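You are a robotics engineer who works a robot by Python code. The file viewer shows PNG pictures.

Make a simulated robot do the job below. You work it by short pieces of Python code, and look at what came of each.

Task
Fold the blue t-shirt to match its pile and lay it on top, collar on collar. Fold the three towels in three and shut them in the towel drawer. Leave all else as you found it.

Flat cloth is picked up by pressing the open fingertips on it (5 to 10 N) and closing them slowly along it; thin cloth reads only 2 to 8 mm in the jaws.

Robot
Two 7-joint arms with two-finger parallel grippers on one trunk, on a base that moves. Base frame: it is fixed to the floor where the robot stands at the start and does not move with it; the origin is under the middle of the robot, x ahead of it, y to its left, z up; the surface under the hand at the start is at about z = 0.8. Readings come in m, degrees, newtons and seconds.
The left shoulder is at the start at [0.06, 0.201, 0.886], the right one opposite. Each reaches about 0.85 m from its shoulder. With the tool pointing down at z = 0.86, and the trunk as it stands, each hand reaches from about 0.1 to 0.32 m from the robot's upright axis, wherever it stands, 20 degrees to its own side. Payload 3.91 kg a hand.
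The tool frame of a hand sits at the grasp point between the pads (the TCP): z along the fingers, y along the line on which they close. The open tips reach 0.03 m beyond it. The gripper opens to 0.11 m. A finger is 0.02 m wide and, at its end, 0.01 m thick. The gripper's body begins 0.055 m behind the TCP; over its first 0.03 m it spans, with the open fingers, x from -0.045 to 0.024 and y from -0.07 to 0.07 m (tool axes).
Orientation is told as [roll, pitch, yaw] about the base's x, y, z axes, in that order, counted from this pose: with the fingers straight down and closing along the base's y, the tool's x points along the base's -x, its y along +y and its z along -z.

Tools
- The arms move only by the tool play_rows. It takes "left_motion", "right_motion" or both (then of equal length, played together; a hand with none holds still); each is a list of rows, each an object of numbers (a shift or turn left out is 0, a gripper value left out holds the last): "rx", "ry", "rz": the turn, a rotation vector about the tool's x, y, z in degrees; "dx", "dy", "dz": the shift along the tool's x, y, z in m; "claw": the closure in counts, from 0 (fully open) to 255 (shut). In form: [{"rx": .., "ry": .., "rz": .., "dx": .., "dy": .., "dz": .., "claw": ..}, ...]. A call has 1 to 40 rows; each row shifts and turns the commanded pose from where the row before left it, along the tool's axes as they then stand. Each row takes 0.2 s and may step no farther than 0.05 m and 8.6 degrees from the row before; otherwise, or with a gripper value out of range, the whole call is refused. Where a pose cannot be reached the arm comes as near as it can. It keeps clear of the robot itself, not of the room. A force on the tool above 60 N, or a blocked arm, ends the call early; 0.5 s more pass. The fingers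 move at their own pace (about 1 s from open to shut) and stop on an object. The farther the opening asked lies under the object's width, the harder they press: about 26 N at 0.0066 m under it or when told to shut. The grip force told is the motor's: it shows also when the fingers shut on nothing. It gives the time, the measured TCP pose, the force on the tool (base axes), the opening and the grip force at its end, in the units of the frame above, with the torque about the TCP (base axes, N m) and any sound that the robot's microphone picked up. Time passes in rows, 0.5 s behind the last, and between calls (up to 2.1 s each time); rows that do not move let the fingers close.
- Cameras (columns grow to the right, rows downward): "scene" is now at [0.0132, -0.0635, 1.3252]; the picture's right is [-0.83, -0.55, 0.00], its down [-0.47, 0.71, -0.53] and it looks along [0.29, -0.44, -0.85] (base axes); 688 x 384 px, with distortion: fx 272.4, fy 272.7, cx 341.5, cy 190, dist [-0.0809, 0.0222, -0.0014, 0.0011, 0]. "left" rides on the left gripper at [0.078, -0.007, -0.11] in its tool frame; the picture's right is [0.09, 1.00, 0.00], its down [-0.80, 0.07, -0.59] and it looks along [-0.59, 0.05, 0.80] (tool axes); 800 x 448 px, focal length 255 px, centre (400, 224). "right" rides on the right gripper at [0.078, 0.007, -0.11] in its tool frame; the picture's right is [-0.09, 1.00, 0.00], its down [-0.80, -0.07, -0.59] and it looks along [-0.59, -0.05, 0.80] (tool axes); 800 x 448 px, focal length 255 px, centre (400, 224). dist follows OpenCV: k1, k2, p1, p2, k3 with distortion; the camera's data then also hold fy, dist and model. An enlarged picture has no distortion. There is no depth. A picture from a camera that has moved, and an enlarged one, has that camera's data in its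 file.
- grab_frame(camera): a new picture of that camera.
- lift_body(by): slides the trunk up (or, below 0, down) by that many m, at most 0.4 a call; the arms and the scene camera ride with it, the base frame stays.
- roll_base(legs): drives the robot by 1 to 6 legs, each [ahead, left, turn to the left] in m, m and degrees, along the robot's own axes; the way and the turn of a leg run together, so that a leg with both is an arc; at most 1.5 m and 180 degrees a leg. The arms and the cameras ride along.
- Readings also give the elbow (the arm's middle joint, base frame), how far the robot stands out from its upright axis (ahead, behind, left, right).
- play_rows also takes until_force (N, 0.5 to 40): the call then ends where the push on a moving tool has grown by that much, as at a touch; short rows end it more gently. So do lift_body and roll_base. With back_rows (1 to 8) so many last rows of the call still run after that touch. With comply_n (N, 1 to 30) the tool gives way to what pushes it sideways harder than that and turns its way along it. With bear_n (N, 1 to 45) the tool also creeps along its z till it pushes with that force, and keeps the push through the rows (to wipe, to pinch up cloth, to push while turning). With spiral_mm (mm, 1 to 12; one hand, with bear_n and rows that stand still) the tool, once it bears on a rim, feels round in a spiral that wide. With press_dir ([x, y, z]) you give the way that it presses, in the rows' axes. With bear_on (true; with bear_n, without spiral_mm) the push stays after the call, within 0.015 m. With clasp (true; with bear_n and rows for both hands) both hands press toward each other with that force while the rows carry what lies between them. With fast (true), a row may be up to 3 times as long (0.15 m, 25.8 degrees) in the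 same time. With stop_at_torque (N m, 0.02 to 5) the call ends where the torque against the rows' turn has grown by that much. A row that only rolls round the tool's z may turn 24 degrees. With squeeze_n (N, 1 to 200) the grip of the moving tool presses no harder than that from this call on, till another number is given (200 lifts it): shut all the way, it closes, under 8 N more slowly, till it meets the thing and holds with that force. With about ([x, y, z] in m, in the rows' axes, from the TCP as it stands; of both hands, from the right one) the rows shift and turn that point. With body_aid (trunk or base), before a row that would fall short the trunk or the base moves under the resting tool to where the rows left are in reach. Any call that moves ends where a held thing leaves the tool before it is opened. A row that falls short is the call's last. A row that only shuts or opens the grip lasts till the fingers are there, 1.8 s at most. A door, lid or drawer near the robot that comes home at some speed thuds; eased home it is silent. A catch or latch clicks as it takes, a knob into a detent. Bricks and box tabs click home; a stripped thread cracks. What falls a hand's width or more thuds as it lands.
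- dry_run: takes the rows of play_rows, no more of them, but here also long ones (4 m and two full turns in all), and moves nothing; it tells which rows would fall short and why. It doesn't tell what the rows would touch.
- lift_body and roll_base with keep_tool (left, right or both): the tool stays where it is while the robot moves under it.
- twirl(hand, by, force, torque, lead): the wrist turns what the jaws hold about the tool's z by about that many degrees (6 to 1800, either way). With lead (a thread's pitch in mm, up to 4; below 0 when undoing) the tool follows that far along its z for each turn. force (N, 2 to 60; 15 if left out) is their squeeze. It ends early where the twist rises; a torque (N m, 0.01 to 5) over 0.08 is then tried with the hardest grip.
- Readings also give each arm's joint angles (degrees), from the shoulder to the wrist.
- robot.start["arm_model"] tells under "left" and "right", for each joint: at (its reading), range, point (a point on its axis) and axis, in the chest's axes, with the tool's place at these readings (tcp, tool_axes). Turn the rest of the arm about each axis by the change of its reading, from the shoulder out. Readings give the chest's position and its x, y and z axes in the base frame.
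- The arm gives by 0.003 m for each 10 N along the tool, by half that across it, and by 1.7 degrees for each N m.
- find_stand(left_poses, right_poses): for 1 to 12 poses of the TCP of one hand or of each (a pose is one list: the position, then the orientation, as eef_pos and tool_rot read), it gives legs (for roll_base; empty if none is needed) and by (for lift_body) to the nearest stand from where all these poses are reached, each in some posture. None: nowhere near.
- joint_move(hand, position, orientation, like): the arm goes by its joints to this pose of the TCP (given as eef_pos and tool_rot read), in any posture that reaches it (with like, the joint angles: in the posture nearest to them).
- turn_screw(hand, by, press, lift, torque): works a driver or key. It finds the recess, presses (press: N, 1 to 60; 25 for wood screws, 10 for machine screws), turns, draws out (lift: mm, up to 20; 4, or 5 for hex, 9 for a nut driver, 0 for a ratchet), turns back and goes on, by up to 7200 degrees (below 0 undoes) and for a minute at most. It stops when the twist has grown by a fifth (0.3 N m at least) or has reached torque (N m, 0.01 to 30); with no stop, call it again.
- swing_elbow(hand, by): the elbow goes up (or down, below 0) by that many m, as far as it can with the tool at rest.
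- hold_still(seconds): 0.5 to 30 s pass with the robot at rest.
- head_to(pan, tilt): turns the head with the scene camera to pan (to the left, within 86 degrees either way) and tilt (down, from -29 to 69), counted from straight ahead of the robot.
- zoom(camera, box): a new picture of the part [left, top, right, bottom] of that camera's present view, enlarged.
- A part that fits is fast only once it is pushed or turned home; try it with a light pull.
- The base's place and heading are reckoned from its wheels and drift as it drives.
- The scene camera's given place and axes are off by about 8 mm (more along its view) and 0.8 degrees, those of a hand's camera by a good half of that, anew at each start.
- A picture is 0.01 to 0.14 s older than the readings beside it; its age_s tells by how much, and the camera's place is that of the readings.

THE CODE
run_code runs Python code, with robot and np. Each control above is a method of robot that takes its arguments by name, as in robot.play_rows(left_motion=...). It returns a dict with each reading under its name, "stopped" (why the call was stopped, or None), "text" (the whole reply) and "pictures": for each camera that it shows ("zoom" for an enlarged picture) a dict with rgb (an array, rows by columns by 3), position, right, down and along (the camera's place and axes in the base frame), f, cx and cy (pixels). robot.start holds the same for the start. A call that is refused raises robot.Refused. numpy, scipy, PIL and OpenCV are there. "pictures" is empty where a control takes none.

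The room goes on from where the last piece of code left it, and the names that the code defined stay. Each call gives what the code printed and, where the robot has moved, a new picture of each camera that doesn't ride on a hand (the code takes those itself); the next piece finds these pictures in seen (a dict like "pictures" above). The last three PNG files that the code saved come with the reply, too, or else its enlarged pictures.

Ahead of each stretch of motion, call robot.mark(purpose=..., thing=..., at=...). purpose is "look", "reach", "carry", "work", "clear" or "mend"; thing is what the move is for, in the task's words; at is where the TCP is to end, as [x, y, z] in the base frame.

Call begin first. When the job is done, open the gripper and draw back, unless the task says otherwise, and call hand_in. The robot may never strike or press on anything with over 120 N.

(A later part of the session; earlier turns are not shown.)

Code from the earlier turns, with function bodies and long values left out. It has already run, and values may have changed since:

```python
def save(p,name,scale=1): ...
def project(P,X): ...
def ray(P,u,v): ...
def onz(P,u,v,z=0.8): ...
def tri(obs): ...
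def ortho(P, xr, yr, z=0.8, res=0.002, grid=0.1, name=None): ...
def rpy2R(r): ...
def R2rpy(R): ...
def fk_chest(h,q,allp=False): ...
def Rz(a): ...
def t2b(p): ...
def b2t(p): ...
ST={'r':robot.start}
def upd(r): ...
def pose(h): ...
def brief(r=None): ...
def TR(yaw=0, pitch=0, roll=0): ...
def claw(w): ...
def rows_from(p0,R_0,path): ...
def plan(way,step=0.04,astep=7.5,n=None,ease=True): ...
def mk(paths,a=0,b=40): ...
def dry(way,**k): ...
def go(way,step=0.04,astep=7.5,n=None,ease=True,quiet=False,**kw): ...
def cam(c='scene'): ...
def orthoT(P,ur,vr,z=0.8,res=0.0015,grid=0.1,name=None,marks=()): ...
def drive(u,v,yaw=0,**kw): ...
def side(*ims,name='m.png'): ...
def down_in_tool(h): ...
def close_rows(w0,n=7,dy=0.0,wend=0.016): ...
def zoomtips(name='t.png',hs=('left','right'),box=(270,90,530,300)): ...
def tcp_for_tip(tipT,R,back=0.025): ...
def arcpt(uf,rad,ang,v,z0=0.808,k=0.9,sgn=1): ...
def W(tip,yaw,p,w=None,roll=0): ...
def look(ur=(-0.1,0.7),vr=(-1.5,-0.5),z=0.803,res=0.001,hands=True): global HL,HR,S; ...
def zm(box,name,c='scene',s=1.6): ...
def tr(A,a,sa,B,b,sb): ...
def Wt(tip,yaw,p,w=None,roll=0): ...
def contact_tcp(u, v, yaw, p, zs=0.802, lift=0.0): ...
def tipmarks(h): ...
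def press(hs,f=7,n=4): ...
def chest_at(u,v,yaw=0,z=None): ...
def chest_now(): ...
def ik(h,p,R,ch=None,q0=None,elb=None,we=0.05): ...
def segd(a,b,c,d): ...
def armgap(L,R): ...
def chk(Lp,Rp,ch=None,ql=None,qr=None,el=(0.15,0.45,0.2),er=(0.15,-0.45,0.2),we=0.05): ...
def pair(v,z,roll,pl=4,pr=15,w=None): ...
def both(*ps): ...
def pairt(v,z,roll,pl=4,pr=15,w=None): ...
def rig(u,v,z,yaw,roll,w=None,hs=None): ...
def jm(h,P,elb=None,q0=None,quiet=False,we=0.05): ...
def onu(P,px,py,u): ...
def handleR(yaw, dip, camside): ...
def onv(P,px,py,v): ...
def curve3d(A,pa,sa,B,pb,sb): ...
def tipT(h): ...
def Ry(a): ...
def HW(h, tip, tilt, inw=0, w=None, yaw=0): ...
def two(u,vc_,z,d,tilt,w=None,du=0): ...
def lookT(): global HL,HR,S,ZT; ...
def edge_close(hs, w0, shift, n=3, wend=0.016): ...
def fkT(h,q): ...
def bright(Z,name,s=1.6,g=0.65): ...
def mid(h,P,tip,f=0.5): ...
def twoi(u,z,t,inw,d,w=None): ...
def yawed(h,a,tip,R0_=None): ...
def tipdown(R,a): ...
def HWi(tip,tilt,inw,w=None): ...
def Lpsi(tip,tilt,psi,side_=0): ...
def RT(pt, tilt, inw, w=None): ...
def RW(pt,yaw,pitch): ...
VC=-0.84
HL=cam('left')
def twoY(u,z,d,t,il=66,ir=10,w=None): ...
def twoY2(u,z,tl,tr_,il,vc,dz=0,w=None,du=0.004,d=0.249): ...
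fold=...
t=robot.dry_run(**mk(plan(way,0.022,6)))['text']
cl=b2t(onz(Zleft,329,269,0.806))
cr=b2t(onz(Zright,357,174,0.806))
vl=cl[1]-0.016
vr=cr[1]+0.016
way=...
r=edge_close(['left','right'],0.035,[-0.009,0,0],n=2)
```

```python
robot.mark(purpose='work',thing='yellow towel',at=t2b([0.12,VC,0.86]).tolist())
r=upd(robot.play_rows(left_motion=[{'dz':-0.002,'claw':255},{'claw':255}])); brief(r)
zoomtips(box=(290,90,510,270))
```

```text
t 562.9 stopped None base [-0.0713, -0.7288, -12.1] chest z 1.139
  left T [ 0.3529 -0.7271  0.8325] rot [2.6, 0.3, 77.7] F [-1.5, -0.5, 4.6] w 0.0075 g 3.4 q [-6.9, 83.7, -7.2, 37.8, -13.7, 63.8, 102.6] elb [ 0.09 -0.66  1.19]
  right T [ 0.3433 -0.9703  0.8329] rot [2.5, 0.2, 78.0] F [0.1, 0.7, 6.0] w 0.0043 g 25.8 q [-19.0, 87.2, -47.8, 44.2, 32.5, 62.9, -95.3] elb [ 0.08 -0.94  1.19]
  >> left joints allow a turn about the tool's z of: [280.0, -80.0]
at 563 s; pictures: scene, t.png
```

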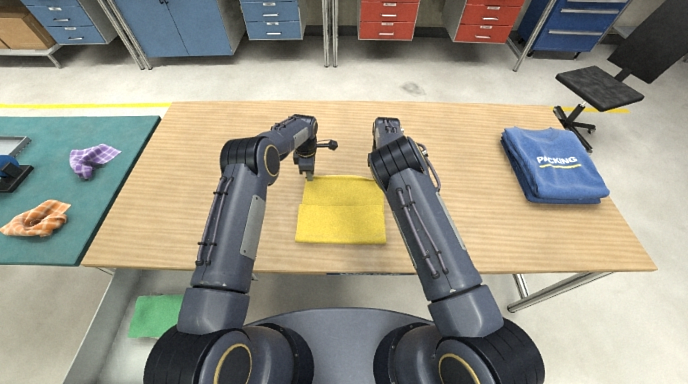

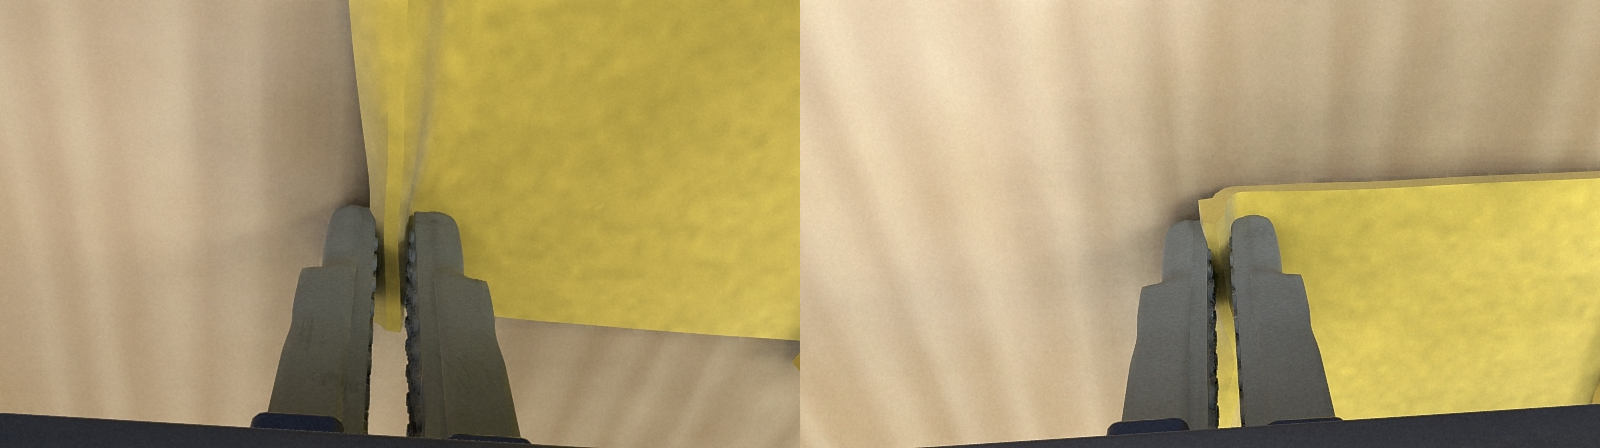

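```python
print(r['text'])
r=upd(robot.play_rows(left_motion=[{'claw':255}]*3)); brief(r)
```

```text
time_s: 562.9
left_eef_pos: [0.5943, -0.7543, 0.8325]
left_tool_rot: [2.6, 0.3, 77.7]
left_contact_force: [-1.5, -0.5, 4.6]
left_moment: [0.13, 0.03, -0.02]
left_gripper_width: 0.0075
left_gripper_force: 3.4
left_joint angles: [-6.9, 83.7, -7.2, 37.8, -13.7, 63.8, 102.6]
left_elbow: [0.353, -0.638, 1.188]
right_eef_pos: [0.5335, -0.9899, 0.8329]
right_tool_rot: [2.5, 0.2, 78.0]
right_contact_force: [0.1, 0.7, 6.0]
right_moment: [0.08, 0.07, -0.01]
right_gripper_width: 0.0043
right_gripper_force: 25.8
right_joint angles: [-19.0, 87.2, -47.8, 44.2, 32.5, 62.9, -95.3]
right_elbow: [0.28, -0.909, 1.193]
left joints allow a turn about the tool's z of: [280.0, -80.0]
trunk travel left (down, up): [-0.584, 0.006]
robot x, y, heading: [-0.0713, -0.7288, -12.1]
stands out: [0.72, 0.29, 0.29, 0.29]
chest position: [-0.0659, -0.7284, 1.139]
chest axes: [[0.9779, -0.209, -0.0025], [0.209, 0.9779, -0.0002], [0.0025, -0.0003, 1.0]]
head pan, tilt: [-0.1, 55.0]
t 563.6 stopped None base [-0.0713, -0.7288, -12.1] chest z 1.1391
  left T [ 0.3529 -0.7271  0.8326] rot [2.5, 0.3, 77.7] F [-1.1, -0.7, 4.3] w 0.0073 g 3.3 q [-6.9, 83.6, -7.2, 37.9, -13.7, 63.7, 102.6] elb [ 0.09 -0.66  1.19]
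  right T [ 0.3433 -0.9703  0.8329] rot [2.4, 0.2, 78.0] F [0.4, 0.7, 5.6] w 0.0043 g 26.0 q [-19.1, 87.2, -47.8, 44.2, 32.5, 62.8, -95.3] elb [ 0.08 -0.94  1.19]
  >> left joints allow a turn about the tool's z of: [280.0, -80.0]
at 564 s; pictures: scene
```

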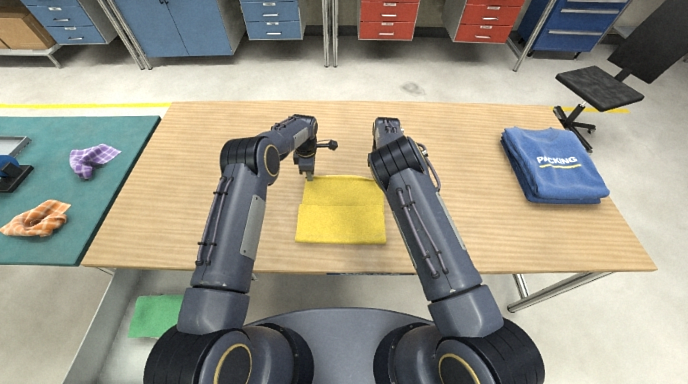

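```python
rows=[{'dz':-0.002,'claw':255},{'dz':-0.003,'claw':255},{'claw':255}]
r=upd(robot.play_rows(left_motion=rows,right_motion=[{'dz':-0.003},{'dz':-0.003},{}])); brief(r)
zoomtips(box=(290,90,510,270))
```

```text
t 564.8 stopped None base [-0.0713, -0.7288, -12.1] chest z 1.139
  left T [ 0.3526 -0.7273  0.8358] rot [2.3, 0.3, 77.7] F [-0.3, -0.5, 0.2] w 0.0043 g 26.5 q [-7.1, 82.7, -7.3, 39.1, -13.7, 63.2, 102.8] elb [ 0.09 -0.66  1.19]
  right T [ 0.3433 -0.9708  0.8364] rot [2.5, 0.3, 78.0] F [-0.1, 0.0, 0.6] w 0.0043 g 25.5 q [-19.3, 86.7, -47.8, 44.7, 32.2, 63.1, -95.4] elb [ 0.08 -0.94  1.2 ]
  >> left joints allow a turn about the tool's z of: [280.0, -80.0] | right joints allow a turn about the tool's z of: [270.0, -90.0]
at 565 s; pictures: scene, t.png
```

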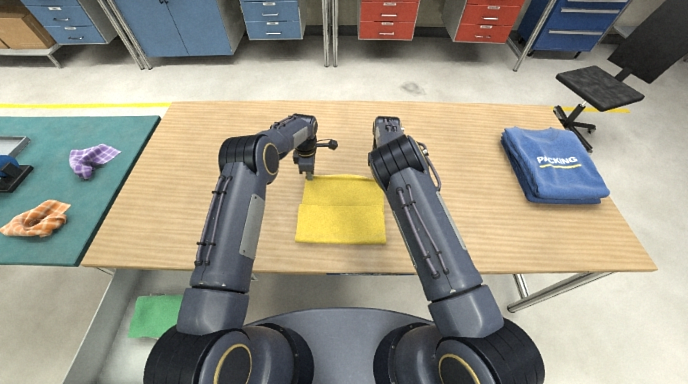

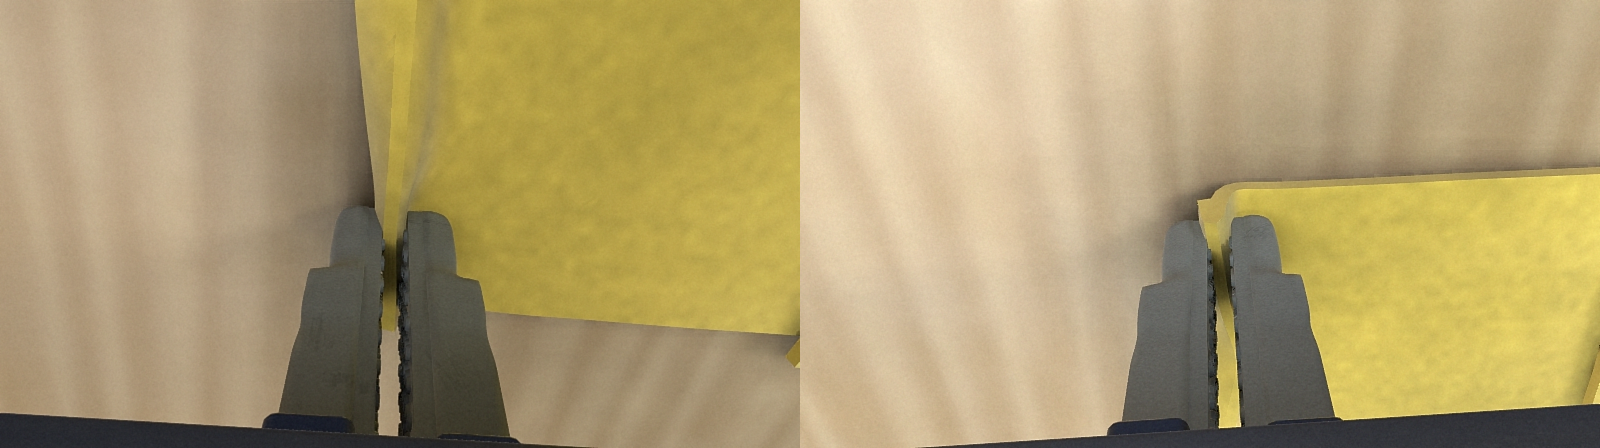

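```python
def twoY3(u,z,t,inw,vc,d=0.245,w=None,du=0.003): return HWi([u+du,vc+d/2,z],t,inw,w),HW('right',[u-du,vc-d/2,z],t,inw,w)
way=both(twoY3(0.335,0.83,2,2,-0.848,du=0.004),twoY3(0.295,0.868,11,7,-0.846,du=0.004),twoY3(0.238,0.886,21,13,-0.844),twoY3(0.182,0.867,29,16,-0.841,du=0.002),twoY3(0.140,0.834,35,16,-0.839,0.246,du=0.002))
t=robot.dry_run(**mk(plan(way,0.024,6)))['text']; print(t)
if 'every row' in t:
    go(way,step=0.024,astep=6)
    lookT()
```

```text
every row is in reach
t 568.1 stopped None base [-0.0713, -0.7288, -12.1] chest z 1.1391
  left T [ 0.1251 -0.7077  0.8576] rot [-36.1, 13.1, 68.3] F [-0.9, -2.6, -0.1] w 0.0041 g 26.2 q [-6.8, 56.2, -14.5, 129.5, -16.3, -40.0, 96.6] elb [ 0.04 -0.61  1.33]
  right T [ 0.1209 -0.9702  0.858 ] rot [-35.8, -13.3, 87.1] F [0.7, 1.9, 0.4] w 0.0041 g 26.1 q [30.7, 59.8, 25.8, 130.3, 15.4, -40.9, -138.9] elb [ 0.01 -1.24  1.25]
  >> left joints allow a turn about the tool's z of: [360.0, -210.0] | right joints allow a turn about the tool's z of: [360.0, -180.0]
at 568 s; pictures: scene, h.png, o1.png
```

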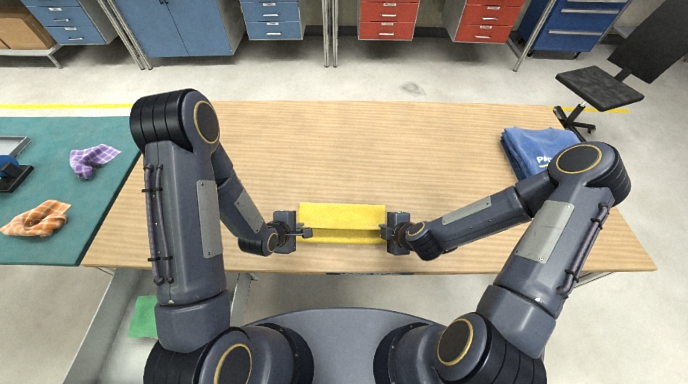

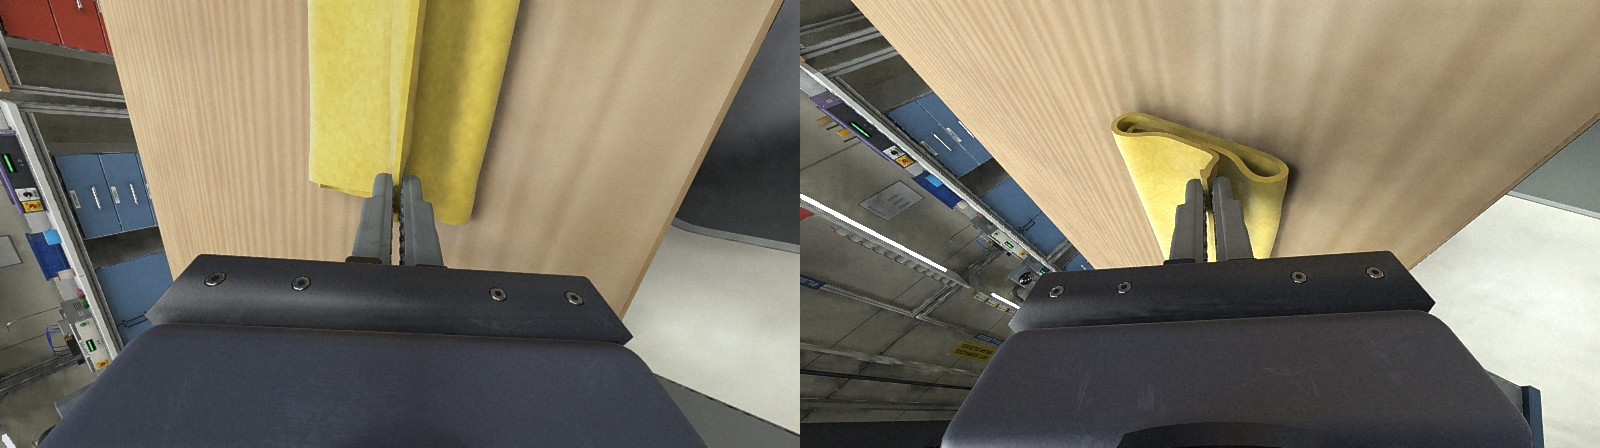

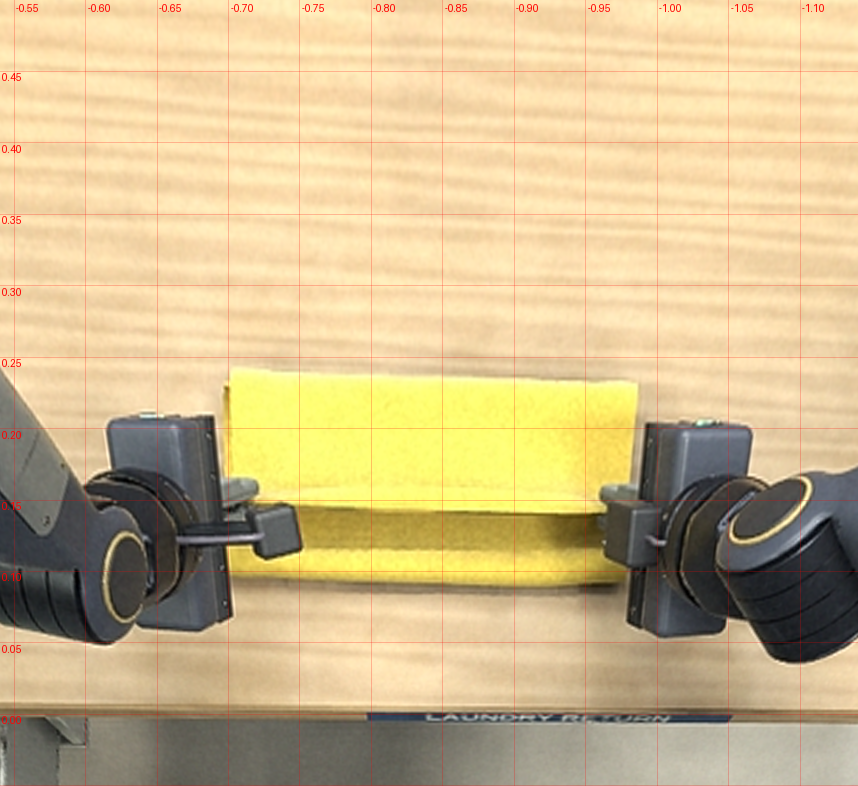

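```python
go(both(twoY3(0.132,0.833,35,16,-0.839,0.246,du=0.002)),n=1,ease=False,quiet=True)
robot.mark(purpose='clear',thing='yellow towel',at=t2b([0.07,VC,0.89]).tolist())
go(both(twoY3(0.127,0.836,32,15,-0.839,0.246,0.028,du=0.002)),n=3,ease=False,quiet=True)
zoomtips('t0.png',box=(290,70,530,270))
way=both(twoY3(0.104,0.835,22,11,-0.839,0.247,0.028,du=0.002),twoY3(0.075,0.835,13,8,-0.839,0.25,0.028,du=0.002),twoY3(0.07,0.865,7,5,-0.839,0.26,0.028,du=0.002))
way['left']+=[Wt([0.10,-0.70,0.885],55,0,0.04,roll=0),Wt([0.15,-0.71,0.875],15,0,0.045,roll=-5),Wt([0.163,-0.716,0.85],0,0,0.045,roll=-7)]
way['right']+=[Wt([0.075,-1.02,0.92],80,10,0.035),Wt([0.09,-1.09,1.0],70,17,0.035),Wt([0.10,-1.11,1.03],65,20,0.035)]
t=robot.dry_run(**mk(plan(way,0.028,7)))['text']; print(t)
if 'every row' in t:
    go(way,step=0.028,astep=7)
    lookT()
```

```text
every row is in reach
t 574.6 stopped None base [-0.0713, -0.7288, -12.1] chest z 1.1389
  left T [ 0.1622 -0.712   0.8798] rot [-7.0, 0.0, -12.0] F [-0.6, -0.6, 0.0] w 0.0451 g 0.1 q [-1.9, 51.2, 2.4, 102.4, -30.3, 30.6, 30.2] elb [ 0.02 -0.58  1.34]
  right T [ 0.0951 -1.1179  1.0587] rot [0.0, -19.6, 52.4] F [0.3, -0.2, 0.4] w 0.035 g 0.1 q [-46.0, 32.3, -81.8, 114.6, 41.8, 58.1, -120.0] elb [-0.11 -1.02  1.45]
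  >> left joints allow a turn about the tool's z of: [230.0, -220.0] | right joints allow a turn about the tool's z of: [320.0, -70.0]
at 575 s; pictures: scene, t0.png, h.png, o1.png
```

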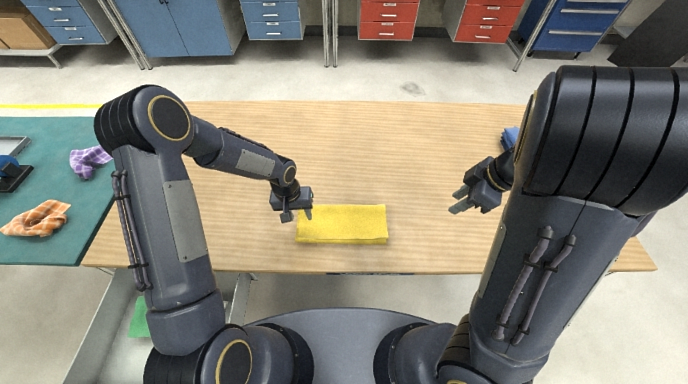

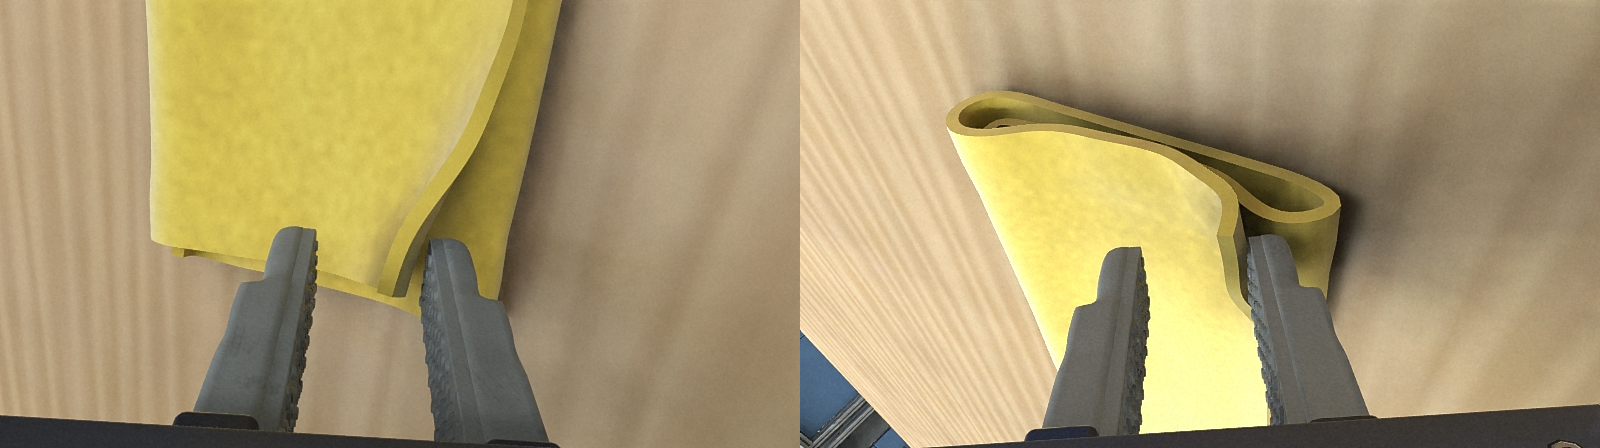

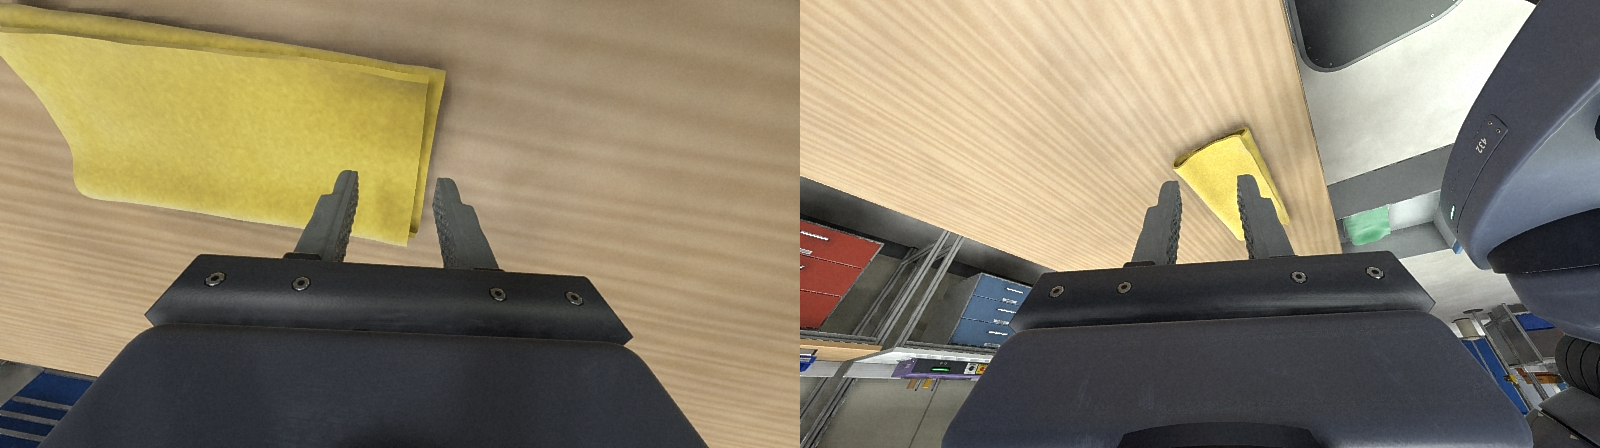

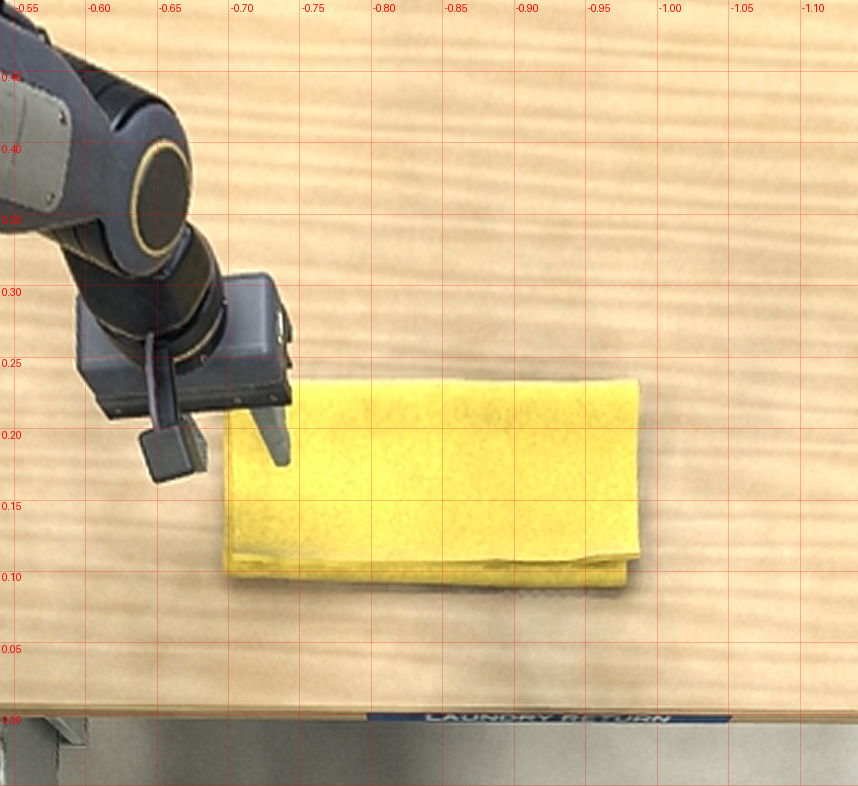

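```python
P=[b2t(onz(HL,*px,z)) for px,z in [((446,71),0.810),((419,235),0.810),((427,83),0.816),((406,246),0.816)]]
for x in P: print(x.round(4))
ve=(P[0][1]+P[1][1])/2; uc=(P[0][0]+P[3][0])/2+0.003; print(ve,uc)
G=Wt([uc,ve-0.0195,0.812],0,0,0.05,roll=-7)
way={'left':[G,Wt([0.16,-0.75,0.93],0,0,None,roll=-10),Wt([0.13,-0.74,1.09],0,0,None,roll=-15),Wt([0.02,-0.55,1.12],0,0,None,roll=-15),Wt([-0.10,-0.46,1.06],0,0,None,roll=-15),Wt([-0.10,-0.465,0.95],0,0,None,roll=-15),Wt([-0.1,-0.365,0.88],0,0,None,roll=-15),Wt([-0.095,-0.207,0.675],0,0,None,roll=-9)]}
dry(way)
robot.mark(purpose='reach',thing='yellow towel',at=np.asarray(G[0]).tolist())
go({'left':[G]},step=0.014,quiet=True)
r=press(['left'],f=6); brief(r)
Za=robot.zoom(camera='left',box=[270,80,530,280])['pictures']['zoom']
r=edge_close(['left'],0.05,[0,-0.012,0.0005],n=2,wend=0.026)
Zb=robot.zoom(camera='left',box=[270,80,530,280])['pictures']['zoom']; side(Za,Zb,name='t.png')
```

```text
[ 0.0983 -0.6978  0.81  ]
[ 0.2258 -0.6971  0.81  ]
[ 0.1051 -0.7081  0.816 ]
[ 0.2358 -0.7073  0.816 ]
-0.69745433959969 0.1700418975367867
rows 38 every row is in reach
t 577.8 stopped None base [-0.0713, -0.7288, -12.1] chest z 1.1389
  left T [ 0.1705 -0.7129  0.835 ] rot [-7.2, 0.0, -12.0] F [-0.4, 0.7, 5.4] w 0.05 g 0.0 q [-0.9, 58.4, 0.8, 98.6, -31.2, 26.6, 29.9] elb [ 0.05 -0.58  1.31]
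  right T [ 0.0951 -1.1179  1.0584] rot [0.0, -19.6, 52.5] F [0.4, -0.4, 0.3] w 0.035 g 0.1 q [-45.9, 32.4, -81.6, 114.6, 41.8, 58.1, -120.1] elb [-0.11 -1.02  1.45]
  >> left joints allow a turn about the tool's z of: [230.0, -220.0]
t 579.9 stopped None base [-0.0713, -0.7288, -12.1] chest z 1.1389
  left T [ 0.1714 -0.7264  0.8371] rot [-7.3, 0.0, -12.4] F [-2.2, -1.1, 9.2] w 0.0126 g 23.6 q [-2.7, 59.0, 0.9, 98.0, -30.9, 27.1, 30.8] elb [ 0.05 -0.59  1.31]
  right T [ 0.095  -1.1181  1.0584] rot [0.0, -19.6, 52.5] F [0.3, -0.2, 0.4] w 0.035 g 0.0 q [-45.8, 32.4, -81.6, 114.6, 41.8, 58.1, -120.1] elb [-0.11 -1.02  1.45]
  >> left joints allow a turn about the tool's z of: [230.0, -210.0]
at 580 s; pictures: scene, t.png
```

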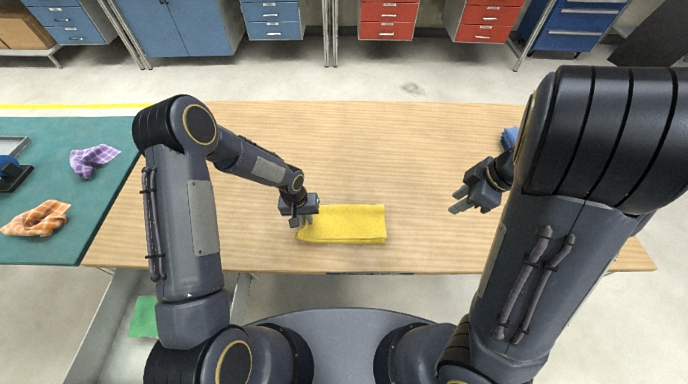

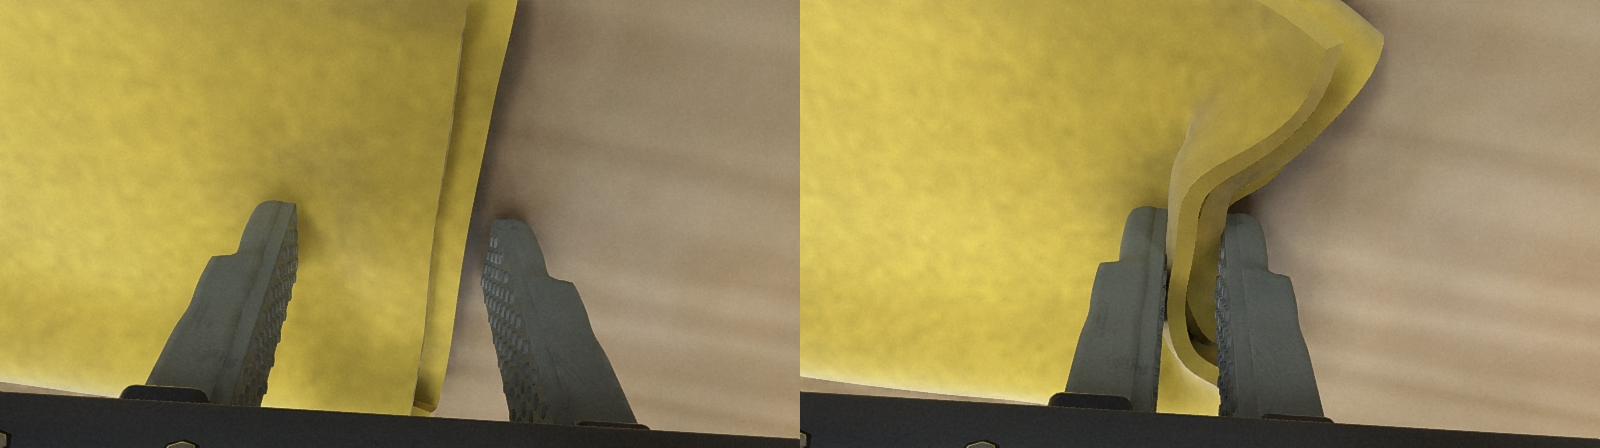

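```python
robot.mark(purpose='carry',thing='yellow towel',at=t2b([-0.10,-0.207,0.705]).tolist())
go({'left':[Wt([0.168,-0.745,0.90],0,0,None,roll=-11)]},step=0.025)
Za=robot.zoom(camera='left',box=[250,30,550,280])['pictures']['zoom']; save(Za,'t.png',1.3)
assert ST['r']['left_gripper_width']>0.0065
way={'left':[Wt([0.155,-0.75,1.0],0,0,None,roll=-14),Wt([0.125,-0.72,1.10],0,0,None,roll=-15),Wt([0.02,-0.55,1.12],0,0,None,roll=-15),Wt([-0.095,-0.44,1.06],0,0,None,roll=-15),Wt([-0.10,-0.44,0.985],0,0,None,roll=-15),Wt([-0.10,-0.462,0.945],0,0,None,roll=-15)]}
t=robot.dry_run(**mk(plan(way,0.032)))['text']; print(t)
if 'every row' in t:
    go(way,step=0.032)
    r=upd(robot.head_to(pan=50,tilt=58))
    HL=cam('left'); save(HL,'h.png',1.5)
    Zr=robot.zoom(camera='right',box=[480,170,680,330])['pictures']['zoom']; bright(Zr,'zr.png',1.5,0.8)
```

```text
t 581.5 stopped None base [-0.0713, -0.7288, -12.1] chest z 1.1389
  left T [ 0.1667 -0.7395  0.9258] rot [-10.5, -0.1, -12.1] F [-0.3, -0.8, -0.6] w 0.0078 g 18.5 q [-2.7, 46.5, 6.8, 101.9, -25.4, 35.6, 28.6] elb [ 0.   -0.57  1.36]
  right T [ 0.0953 -1.1184  1.0587] rot [0.0, -19.6, 52.5] F [0.0, -0.5, 0.4] w 0.035 g 0.1 q [-45.9, 32.3, -81.7, 114.6, 41.7, 58.2, -120.1] elb [-0.11 -1.02  1.45]
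  >> left joints allow a turn about the tool's z of: [230.0, -210.0]
every row is in reach
t 587.2 stopped None base [-0.0713, -0.7288, -12.1] chest z 1.1389
  left T [-0.1001 -0.4536  0.9737] rot [-15.2, 0.0, -12.1] F [-0.2, -0.3, -0.7] w 0.0078 g 18.9 q [34.0, 6.8, -24.1, 129.4, 0.3, 40.2, -58.1] elb [-0.21 -0.5   1.45]
  right T [ 0.0951 -1.1178  1.0588] rot [0.0, -19.5, 52.5] F [0.3, -0.3, 0.3] w 0.035 g 0.0 q [-45.7, 32.4, -81.5, 114.4, 41.8, 58.2, -120.1] elb [-0.11 -1.02  1.45]
  >> left joints allow a turn about the tool's z of: [120.0, -300.0]
at 589 s; pictures: scene, t.png, h.png, zr.png
```

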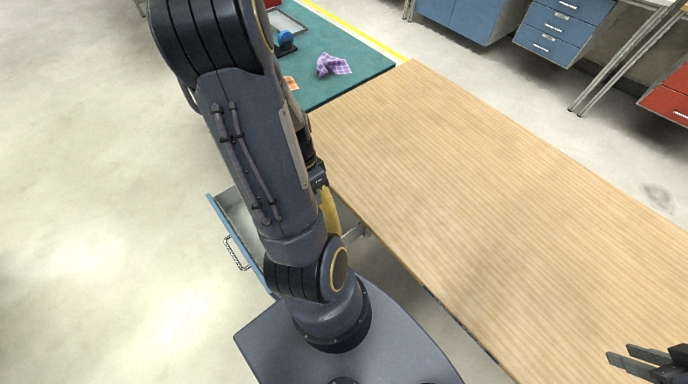

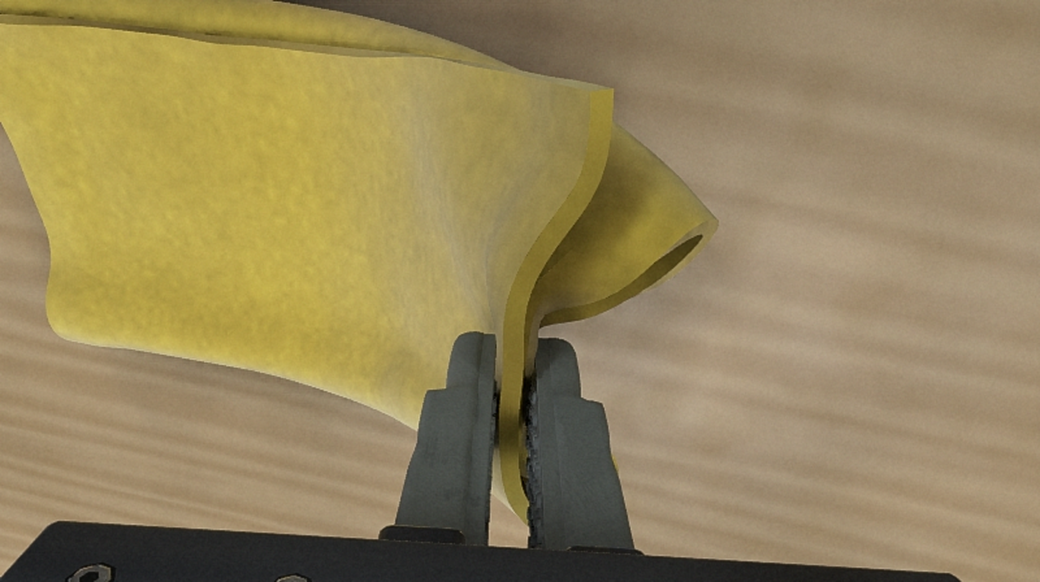

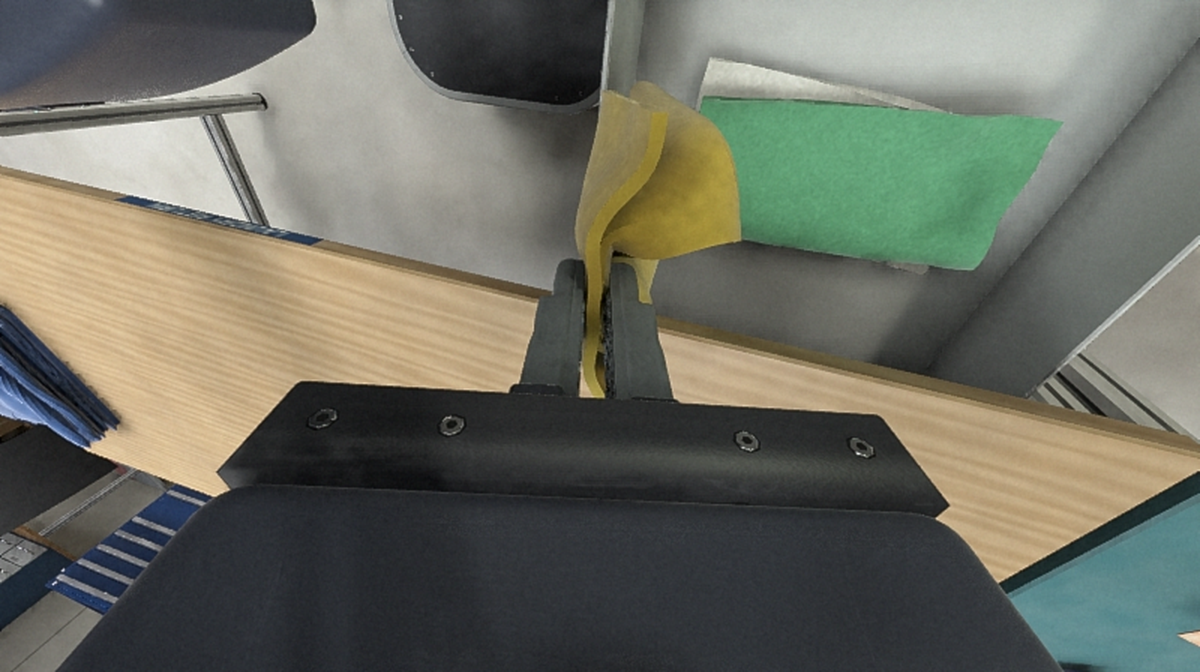

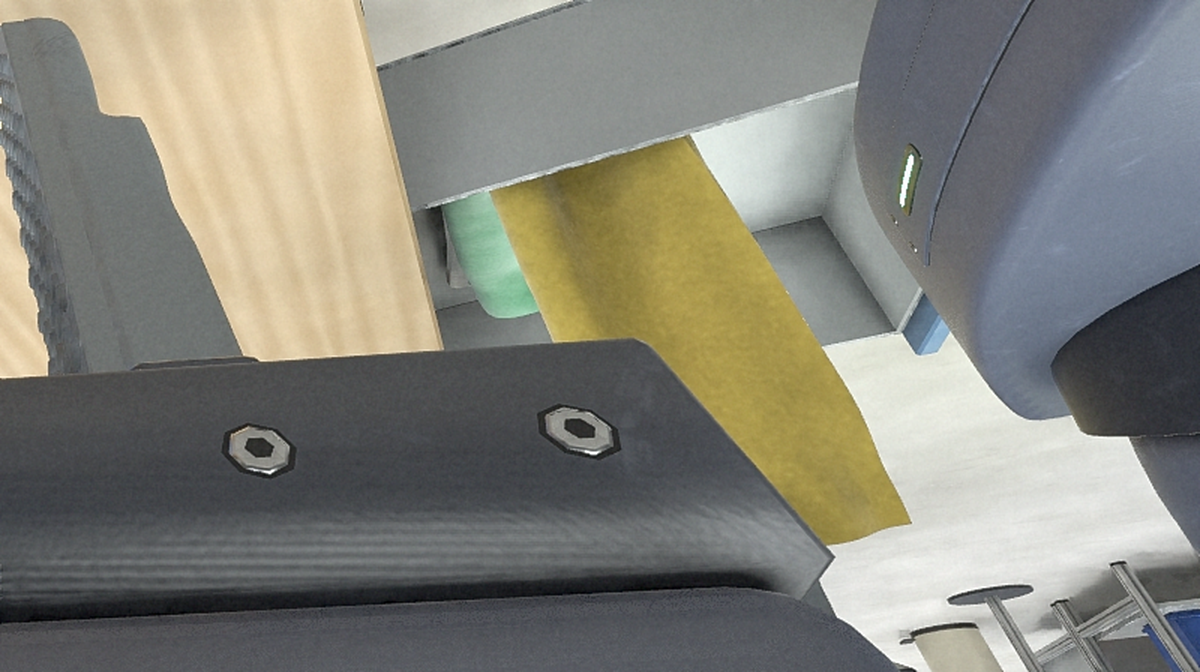

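```python
seq=[(-0.099,-0.452,0.915,-15),(-0.098,-0.412,0.899,-15),(-0.097,-0.362,0.878,-15),(-0.096,-0.312,0.846,-15),(-0.095,-0.263,0.798,-14),(-0.094,-0.226,0.738,-12),(-0.094,-0.210,0.696,-10),(-0.094,-0.206,0.677,-9)]
way={'left':[Wt([u,v,z],0,0,None,roll=ro) for u,v,z,ro in seq]}
t=robot.dry_run(**mk(plan(way,0.02)))['text']; print(t)
if 'every row' in t:
    go(way,step=0.02)
    HL=cam('left'); save(HL,'h.png',1.5)
    Zd=robot.zoom(camera='scene',box=[265,165,375,250])['pictures']['zoom']; bright(Zd,'zd.png',1.6,0.8)
    Zr=robot.zoom(camera='right',box=[500,170,640,270])['pictures']['zoom']; bright(Zr,'zr.png',1.5,0.8)
```

```text
every row is in reach
t 593.9 stopped None base [-0.0713, -0.7288, -12.1] chest z 1.1391
  left T [-0.0941 -0.2006  0.706 ] rot [-9.2, 0.0, -12.2] F [-0.4, -0.6, 0.6] w 0.0077 g 19.1 q [67.1, 64.8, -13.6, 66.4, 14.1, 39.8, -82.1] elb [-0.12 -0.33  1.18]
  right T [ 0.095  -1.1173  1.059 ] rot [-0.1, -19.5, 52.5] F [0.2, -0.6, 0.6] w 0.035 g 0.0 q [-45.6, 32.4, -81.5, 114.5, 41.8, 58.2, -120.1] elb [-0.11 -1.02  1.45]
  >> left joints allow a turn about the tool's z of: [120.0, -280.0]
at 594 s; pictures: scene, h.png, zd.png, zr.png
```

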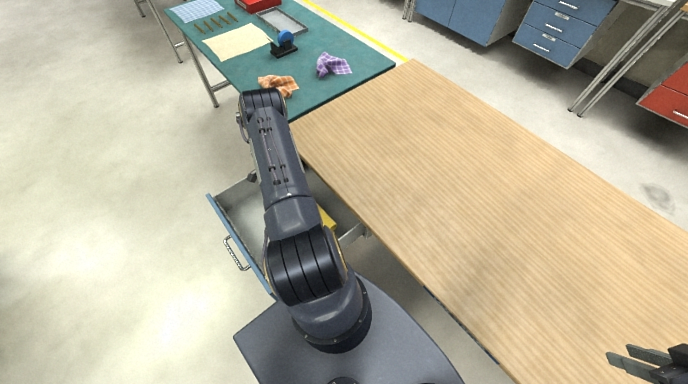

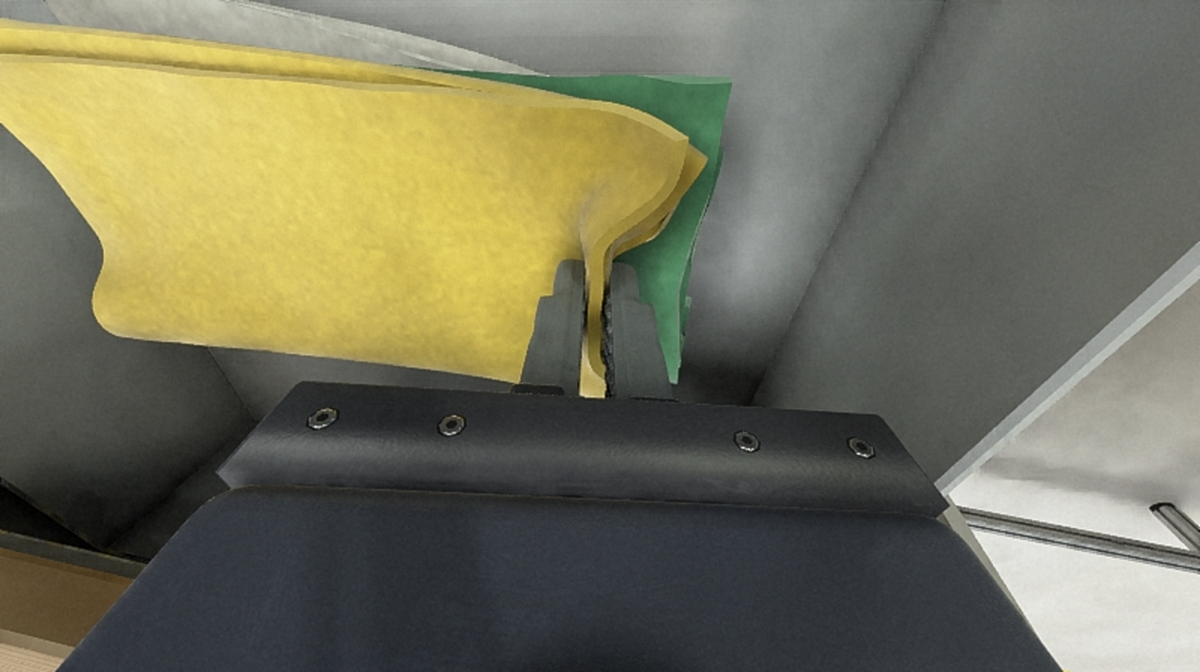

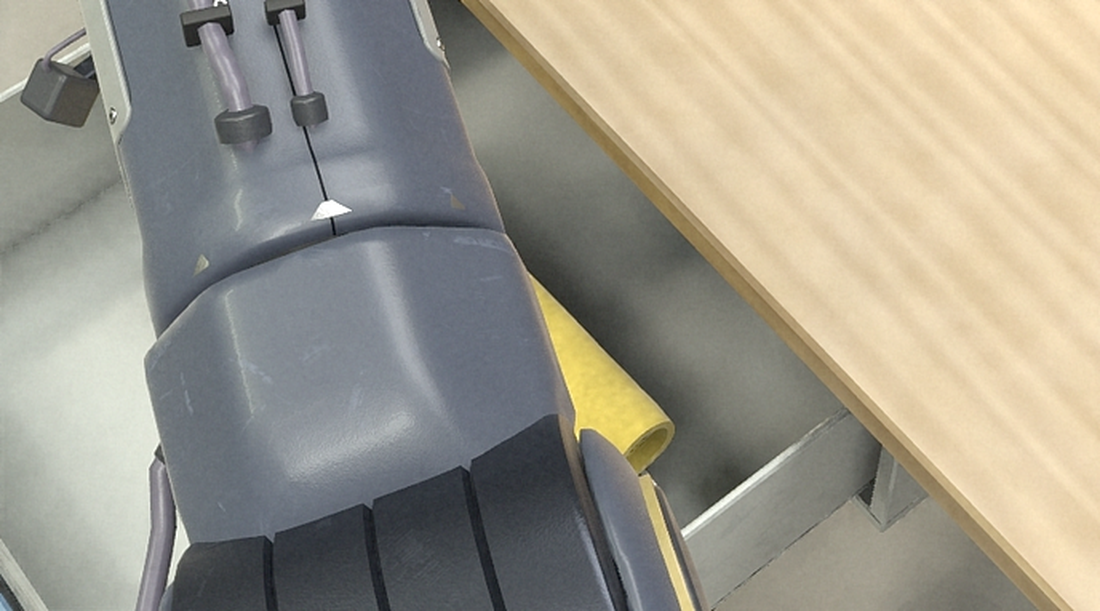

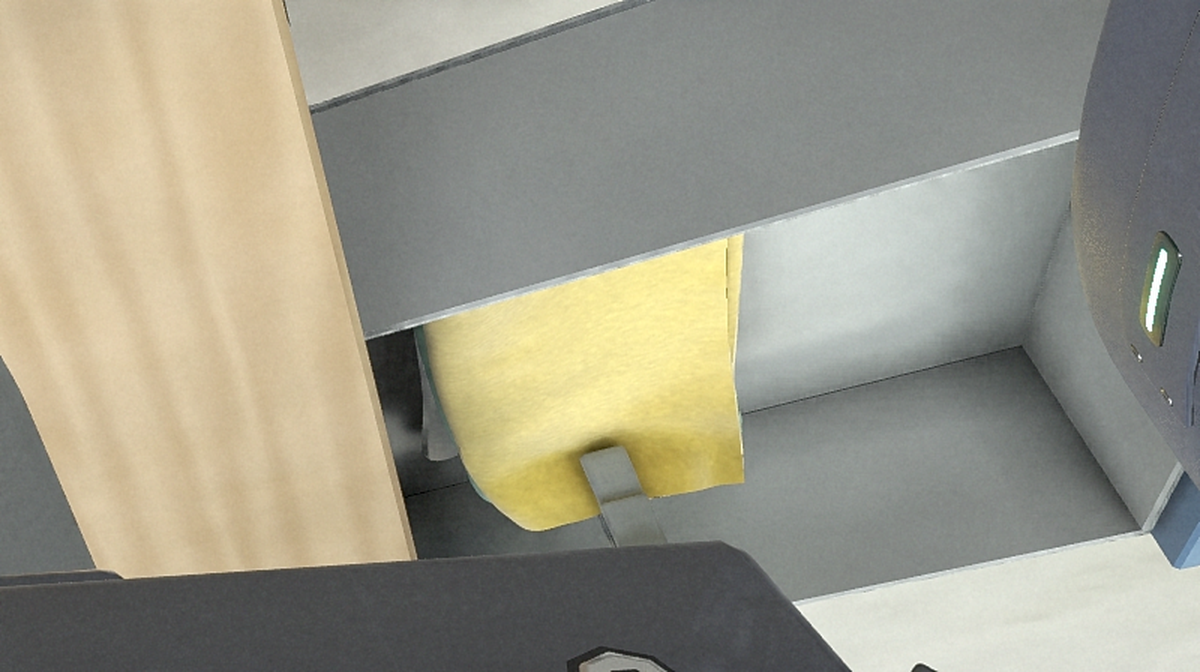

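```python
robot.mark(purpose='clear',thing='yellow towel',at=t2b([-0.13,-0.28,0.87]).tolist())
go({'left':[Wt([-0.094,-0.196,0.678],0,0,0.06,roll=-7)]},n=4,ease=False,quiet=True)
Za=robot.zoom(camera='left',box=[250,30,550,280])['pictures']['zoom']; save(Za,'t.png',1.4)
go({'left':[Wt([-0.095,-0.196,0.715],0,0,0.06,roll=-4),Wt([-0.108,-0.235,0.78],0,0,0.05,roll=-2),Wt([-0.13,-0.28,0.84],0,3,0.045,roll=0)]},step=0.028)
HL=cam('left'); save(HL,'h.png',1.5)
Zr=robot.zoom(camera='right',box=[500,170,640,270])['pictures']['zoom']; bright(Zr,'zr.png',1.5,0.8)
```

```text
t 596.9 stopped None base [-0.0713, -0.7288, -12.1] chest z 1.139
  left T [-0.1332 -0.2801  0.8697] rot [0.0, -3.2, -12.2] F [0.1, -0.6, 0.2] w 0.0445 g 0.0 q [64.5, 29.6, -13.2, 109.2, 12.1, 22.0, -86.0] elb [-0.17 -0.4   1.36]
  right T [ 0.095  -1.1175  1.0589] rot [-0.1, -19.5, 52.5] F [0.4, -0.5, 0.4] w 0.035 g 0.1 q [-45.6, 32.5, -81.4, 114.4, 41.8, 58.2, -120.1] elb [-0.11 -1.02  1.45]
  >> left joints allow a turn about the tool's z of: [150.0, -300.0]
at 597 s; pictures: scene, t.png, h.png, zr.png
```

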